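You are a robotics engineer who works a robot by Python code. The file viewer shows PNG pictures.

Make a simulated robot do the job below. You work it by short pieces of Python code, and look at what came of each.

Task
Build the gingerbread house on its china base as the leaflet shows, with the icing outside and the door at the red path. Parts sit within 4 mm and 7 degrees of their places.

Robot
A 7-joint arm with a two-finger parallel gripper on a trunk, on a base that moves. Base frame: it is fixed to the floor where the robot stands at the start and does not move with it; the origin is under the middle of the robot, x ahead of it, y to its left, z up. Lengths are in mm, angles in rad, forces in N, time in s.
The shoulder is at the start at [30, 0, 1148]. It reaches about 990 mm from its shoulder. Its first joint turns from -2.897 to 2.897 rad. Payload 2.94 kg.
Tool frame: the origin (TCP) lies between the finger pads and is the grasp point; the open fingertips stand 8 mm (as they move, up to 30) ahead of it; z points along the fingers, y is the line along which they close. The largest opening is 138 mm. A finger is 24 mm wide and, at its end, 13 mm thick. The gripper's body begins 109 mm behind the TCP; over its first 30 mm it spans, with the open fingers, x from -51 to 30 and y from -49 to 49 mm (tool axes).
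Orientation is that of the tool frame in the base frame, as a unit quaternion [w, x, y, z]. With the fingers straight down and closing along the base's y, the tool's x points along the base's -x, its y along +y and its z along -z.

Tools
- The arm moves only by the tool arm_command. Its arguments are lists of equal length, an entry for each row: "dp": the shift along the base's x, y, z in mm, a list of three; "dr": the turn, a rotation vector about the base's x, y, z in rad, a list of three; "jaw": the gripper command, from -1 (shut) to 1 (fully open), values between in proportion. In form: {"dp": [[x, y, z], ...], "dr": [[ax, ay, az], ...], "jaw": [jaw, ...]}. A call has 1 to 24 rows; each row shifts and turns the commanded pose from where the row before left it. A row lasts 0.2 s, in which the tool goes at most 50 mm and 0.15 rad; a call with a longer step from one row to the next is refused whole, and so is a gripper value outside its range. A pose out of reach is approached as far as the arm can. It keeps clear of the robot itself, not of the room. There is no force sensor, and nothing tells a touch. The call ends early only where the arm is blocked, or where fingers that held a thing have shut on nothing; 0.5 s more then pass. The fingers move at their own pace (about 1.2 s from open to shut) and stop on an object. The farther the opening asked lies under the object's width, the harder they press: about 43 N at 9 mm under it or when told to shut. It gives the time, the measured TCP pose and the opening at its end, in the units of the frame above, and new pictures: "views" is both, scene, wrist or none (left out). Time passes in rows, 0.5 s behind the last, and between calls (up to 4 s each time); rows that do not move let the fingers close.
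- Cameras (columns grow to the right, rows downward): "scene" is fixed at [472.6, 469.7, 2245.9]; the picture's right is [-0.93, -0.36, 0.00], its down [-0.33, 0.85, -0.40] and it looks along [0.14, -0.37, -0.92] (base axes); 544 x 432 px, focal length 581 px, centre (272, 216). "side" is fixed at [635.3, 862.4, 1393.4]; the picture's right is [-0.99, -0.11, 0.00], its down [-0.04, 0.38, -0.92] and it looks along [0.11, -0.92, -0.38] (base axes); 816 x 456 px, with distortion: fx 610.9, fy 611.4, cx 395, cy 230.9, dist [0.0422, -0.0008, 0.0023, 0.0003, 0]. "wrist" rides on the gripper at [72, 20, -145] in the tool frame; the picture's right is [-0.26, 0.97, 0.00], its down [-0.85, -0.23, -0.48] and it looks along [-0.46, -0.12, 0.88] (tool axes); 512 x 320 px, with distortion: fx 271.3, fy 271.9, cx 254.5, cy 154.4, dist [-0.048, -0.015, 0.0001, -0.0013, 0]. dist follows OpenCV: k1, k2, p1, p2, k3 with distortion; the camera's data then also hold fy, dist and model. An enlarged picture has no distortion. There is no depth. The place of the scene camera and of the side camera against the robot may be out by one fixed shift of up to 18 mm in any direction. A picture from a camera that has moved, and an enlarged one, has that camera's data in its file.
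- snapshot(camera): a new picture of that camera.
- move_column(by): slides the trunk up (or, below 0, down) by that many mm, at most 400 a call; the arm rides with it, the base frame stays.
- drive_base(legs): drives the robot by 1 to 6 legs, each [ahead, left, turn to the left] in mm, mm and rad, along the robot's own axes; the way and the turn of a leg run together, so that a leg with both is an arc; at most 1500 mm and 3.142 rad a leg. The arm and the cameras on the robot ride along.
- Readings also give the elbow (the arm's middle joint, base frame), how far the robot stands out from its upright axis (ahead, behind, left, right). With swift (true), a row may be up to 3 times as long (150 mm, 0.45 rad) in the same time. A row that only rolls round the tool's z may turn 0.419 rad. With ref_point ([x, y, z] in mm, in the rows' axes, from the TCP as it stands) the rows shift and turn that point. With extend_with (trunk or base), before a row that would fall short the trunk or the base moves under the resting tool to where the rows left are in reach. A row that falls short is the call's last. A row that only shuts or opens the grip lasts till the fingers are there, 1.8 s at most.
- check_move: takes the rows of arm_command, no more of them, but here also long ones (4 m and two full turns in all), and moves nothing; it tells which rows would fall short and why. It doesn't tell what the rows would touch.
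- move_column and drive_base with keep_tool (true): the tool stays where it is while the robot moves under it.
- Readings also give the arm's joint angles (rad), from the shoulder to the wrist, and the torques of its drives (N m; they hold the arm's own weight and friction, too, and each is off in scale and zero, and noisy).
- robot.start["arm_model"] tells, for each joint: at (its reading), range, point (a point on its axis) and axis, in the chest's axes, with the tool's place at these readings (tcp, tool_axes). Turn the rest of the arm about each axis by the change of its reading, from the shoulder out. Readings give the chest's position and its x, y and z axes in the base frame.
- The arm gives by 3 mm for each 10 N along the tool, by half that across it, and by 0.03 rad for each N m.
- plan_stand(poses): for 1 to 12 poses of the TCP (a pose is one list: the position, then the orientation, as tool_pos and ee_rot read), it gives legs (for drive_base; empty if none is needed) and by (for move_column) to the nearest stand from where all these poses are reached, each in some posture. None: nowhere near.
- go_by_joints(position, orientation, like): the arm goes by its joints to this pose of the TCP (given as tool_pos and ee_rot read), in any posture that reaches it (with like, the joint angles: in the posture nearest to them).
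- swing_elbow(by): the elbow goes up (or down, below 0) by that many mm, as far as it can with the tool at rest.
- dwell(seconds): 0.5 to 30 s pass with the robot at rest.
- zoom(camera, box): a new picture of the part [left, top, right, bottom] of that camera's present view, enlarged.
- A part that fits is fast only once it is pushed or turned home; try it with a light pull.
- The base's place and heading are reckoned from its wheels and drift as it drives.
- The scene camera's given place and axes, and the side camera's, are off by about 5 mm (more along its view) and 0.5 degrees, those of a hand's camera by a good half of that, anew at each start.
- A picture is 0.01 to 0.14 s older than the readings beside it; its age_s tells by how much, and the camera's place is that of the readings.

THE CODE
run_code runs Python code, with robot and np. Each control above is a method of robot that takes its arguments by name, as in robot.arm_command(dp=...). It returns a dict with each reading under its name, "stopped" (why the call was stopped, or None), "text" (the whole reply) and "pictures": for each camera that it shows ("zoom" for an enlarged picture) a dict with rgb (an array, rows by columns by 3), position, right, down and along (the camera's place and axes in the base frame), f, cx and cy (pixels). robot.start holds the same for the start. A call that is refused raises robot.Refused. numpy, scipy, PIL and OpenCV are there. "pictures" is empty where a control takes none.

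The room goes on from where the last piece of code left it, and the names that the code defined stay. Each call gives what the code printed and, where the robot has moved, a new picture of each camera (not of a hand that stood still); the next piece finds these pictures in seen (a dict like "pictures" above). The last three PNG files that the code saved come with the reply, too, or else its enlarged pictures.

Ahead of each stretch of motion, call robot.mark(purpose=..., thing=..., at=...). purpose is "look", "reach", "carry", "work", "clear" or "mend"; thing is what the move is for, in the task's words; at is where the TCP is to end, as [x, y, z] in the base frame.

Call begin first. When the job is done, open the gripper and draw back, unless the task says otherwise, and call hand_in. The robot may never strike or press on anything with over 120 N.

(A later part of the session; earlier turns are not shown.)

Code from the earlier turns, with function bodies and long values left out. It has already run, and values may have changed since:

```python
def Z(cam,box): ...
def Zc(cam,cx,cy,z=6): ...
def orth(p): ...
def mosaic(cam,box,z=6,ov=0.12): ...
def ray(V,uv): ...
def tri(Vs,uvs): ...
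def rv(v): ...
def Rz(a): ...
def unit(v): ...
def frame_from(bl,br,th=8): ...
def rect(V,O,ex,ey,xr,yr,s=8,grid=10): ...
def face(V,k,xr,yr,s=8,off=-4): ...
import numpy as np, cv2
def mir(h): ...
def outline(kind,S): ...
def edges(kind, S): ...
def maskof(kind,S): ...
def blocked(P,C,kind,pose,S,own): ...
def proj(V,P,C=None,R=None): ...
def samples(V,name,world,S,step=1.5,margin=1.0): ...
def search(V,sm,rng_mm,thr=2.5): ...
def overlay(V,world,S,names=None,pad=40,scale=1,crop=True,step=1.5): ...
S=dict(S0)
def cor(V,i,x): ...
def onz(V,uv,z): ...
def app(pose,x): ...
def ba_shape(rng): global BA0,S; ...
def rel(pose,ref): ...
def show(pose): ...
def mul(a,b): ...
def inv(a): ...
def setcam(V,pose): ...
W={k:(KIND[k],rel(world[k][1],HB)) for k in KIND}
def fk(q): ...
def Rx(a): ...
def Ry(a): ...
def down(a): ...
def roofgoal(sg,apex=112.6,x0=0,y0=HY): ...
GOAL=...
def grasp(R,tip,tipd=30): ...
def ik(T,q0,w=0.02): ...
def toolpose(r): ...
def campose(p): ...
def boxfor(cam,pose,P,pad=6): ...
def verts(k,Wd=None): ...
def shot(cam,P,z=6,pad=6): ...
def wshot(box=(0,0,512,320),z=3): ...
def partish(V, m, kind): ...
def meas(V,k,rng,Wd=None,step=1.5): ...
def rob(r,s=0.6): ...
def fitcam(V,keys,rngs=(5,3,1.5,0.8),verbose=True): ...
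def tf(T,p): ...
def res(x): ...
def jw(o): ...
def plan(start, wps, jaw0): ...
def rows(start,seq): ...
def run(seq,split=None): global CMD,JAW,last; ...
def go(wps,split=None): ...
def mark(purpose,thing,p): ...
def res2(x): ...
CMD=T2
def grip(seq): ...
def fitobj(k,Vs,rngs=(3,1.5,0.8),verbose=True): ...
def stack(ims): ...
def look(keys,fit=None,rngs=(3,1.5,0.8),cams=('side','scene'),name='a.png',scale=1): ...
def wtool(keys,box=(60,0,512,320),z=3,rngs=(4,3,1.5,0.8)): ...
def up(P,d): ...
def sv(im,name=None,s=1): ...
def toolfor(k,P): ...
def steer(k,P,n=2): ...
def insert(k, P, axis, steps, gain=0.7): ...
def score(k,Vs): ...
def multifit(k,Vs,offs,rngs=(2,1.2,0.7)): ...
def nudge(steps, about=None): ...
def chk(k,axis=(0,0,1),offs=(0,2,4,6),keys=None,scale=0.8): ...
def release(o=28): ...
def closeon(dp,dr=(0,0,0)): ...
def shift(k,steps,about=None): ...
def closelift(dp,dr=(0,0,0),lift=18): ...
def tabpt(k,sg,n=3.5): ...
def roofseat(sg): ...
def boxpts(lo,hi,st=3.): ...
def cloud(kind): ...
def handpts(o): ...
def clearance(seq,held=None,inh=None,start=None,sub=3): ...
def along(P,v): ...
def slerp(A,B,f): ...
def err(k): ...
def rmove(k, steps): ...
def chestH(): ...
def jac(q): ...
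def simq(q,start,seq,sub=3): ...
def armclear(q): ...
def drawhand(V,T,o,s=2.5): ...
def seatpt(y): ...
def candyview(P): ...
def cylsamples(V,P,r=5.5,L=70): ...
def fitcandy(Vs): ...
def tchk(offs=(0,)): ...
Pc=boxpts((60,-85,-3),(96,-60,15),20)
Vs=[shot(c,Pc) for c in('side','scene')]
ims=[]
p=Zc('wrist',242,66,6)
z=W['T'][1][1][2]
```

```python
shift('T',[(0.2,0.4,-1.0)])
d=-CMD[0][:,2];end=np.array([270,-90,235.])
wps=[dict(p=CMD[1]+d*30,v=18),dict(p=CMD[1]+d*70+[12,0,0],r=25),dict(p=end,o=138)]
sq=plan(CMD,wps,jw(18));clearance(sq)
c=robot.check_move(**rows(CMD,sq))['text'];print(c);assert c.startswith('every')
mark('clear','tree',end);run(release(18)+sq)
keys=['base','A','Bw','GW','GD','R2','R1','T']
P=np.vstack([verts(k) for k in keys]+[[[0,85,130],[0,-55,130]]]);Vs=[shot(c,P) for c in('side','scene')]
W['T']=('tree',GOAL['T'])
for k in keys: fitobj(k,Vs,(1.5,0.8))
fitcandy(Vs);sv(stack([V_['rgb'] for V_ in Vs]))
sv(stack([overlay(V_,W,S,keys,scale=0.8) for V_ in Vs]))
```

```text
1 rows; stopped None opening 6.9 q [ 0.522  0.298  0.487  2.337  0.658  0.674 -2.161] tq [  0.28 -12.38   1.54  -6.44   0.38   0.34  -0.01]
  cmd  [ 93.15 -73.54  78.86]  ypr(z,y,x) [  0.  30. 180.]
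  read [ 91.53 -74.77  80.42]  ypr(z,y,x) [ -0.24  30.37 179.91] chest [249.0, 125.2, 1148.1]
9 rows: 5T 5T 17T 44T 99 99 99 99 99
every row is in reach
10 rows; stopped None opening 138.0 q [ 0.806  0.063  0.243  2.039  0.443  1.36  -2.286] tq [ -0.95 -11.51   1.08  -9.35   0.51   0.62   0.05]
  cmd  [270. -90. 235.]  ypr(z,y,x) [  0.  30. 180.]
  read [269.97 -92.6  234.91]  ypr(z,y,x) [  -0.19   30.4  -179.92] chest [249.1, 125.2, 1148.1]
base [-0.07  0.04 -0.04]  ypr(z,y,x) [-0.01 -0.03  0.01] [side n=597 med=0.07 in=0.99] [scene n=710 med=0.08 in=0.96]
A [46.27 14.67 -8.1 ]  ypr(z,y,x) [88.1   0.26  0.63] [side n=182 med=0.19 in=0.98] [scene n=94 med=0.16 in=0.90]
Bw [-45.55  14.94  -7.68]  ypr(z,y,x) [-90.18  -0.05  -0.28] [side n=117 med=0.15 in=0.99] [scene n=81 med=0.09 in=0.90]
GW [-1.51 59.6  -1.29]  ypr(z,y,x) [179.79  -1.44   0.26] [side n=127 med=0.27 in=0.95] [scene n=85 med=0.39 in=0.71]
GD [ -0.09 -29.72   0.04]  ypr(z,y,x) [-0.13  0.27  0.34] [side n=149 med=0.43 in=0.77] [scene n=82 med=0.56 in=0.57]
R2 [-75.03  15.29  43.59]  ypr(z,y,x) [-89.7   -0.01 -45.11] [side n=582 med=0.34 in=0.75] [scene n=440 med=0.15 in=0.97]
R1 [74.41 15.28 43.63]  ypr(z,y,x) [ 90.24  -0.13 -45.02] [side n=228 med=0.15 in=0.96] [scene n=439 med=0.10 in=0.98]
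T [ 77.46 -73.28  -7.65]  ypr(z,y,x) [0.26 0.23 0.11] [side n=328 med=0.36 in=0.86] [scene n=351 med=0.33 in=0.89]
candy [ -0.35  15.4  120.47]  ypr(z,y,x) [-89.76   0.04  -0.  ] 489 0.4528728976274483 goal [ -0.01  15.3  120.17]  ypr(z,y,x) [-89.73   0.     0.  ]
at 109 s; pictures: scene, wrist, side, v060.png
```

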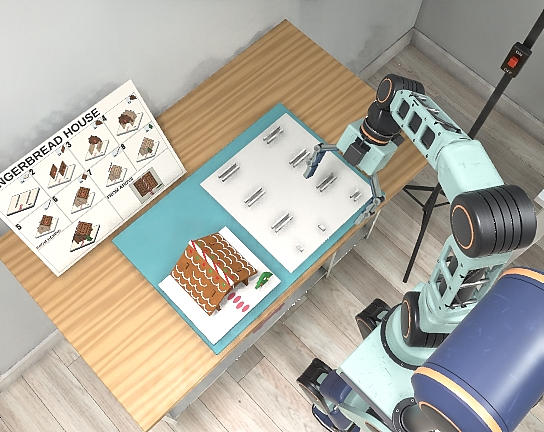

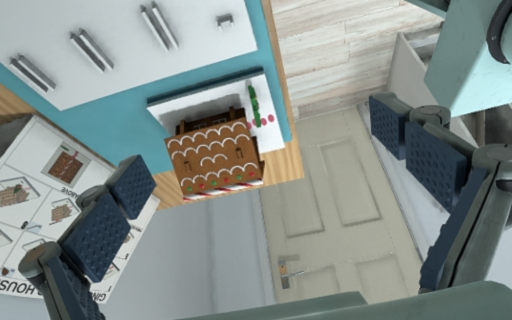

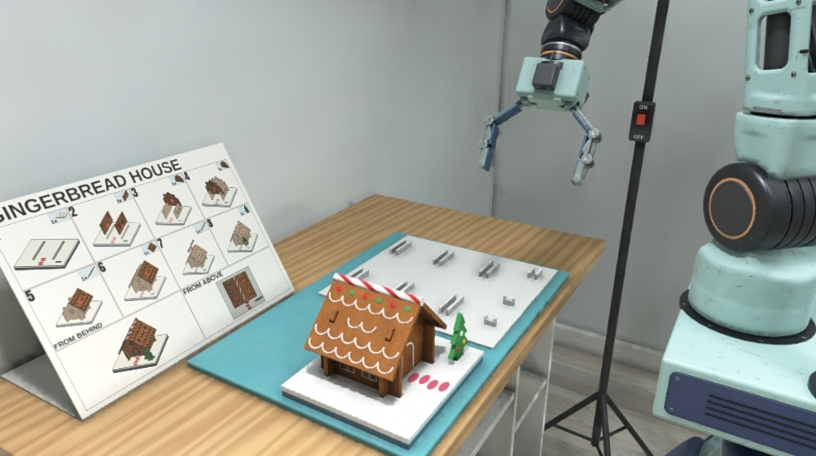

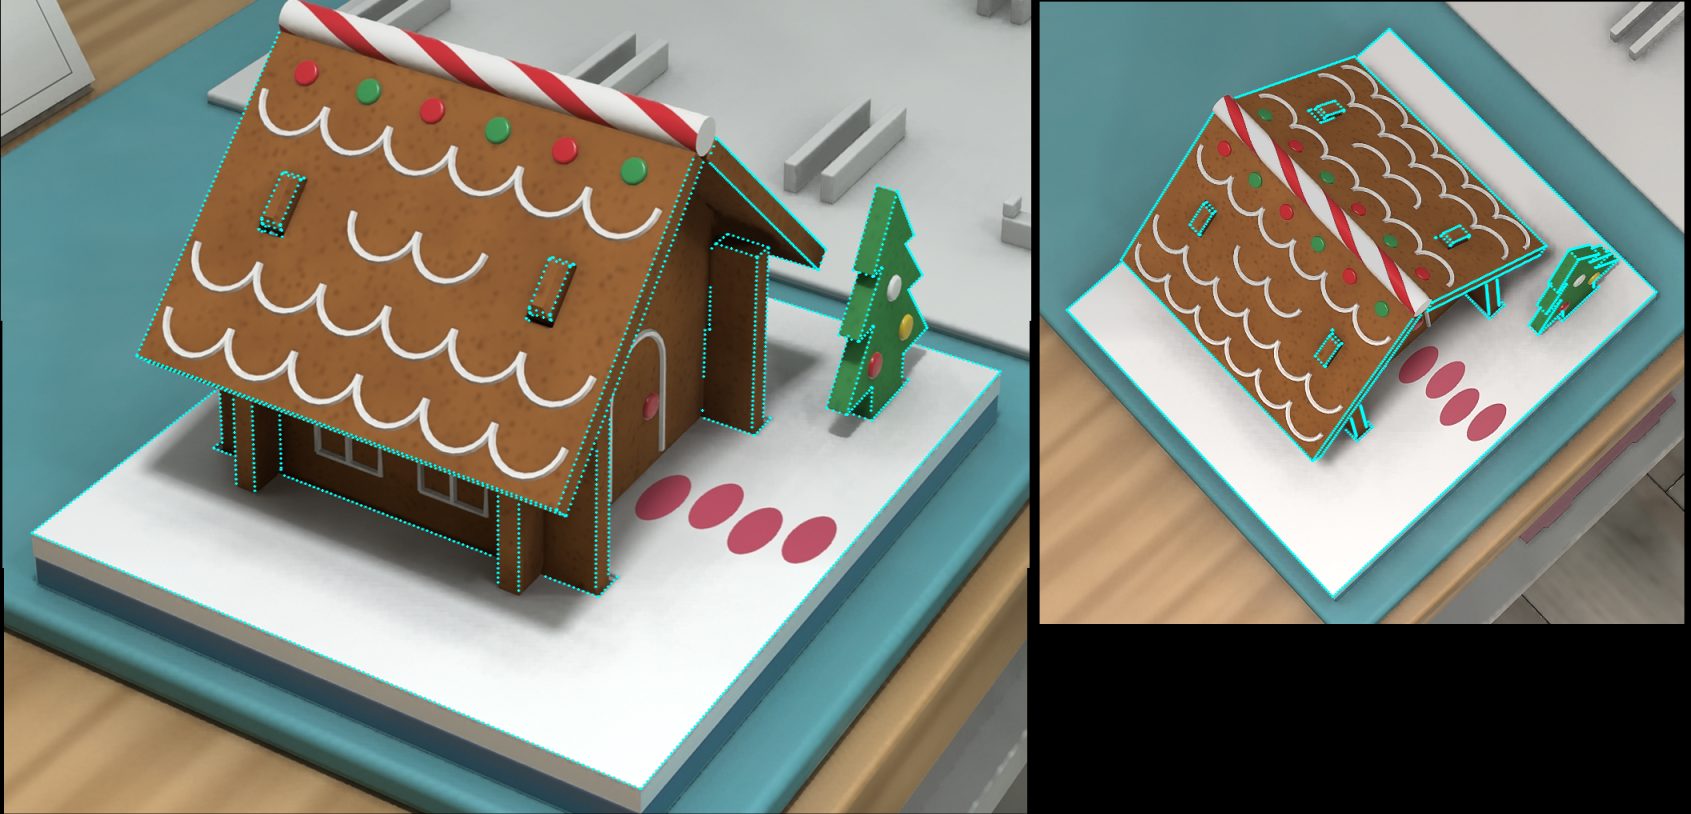

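Request:
hand_in()

```text
Handed in.
```

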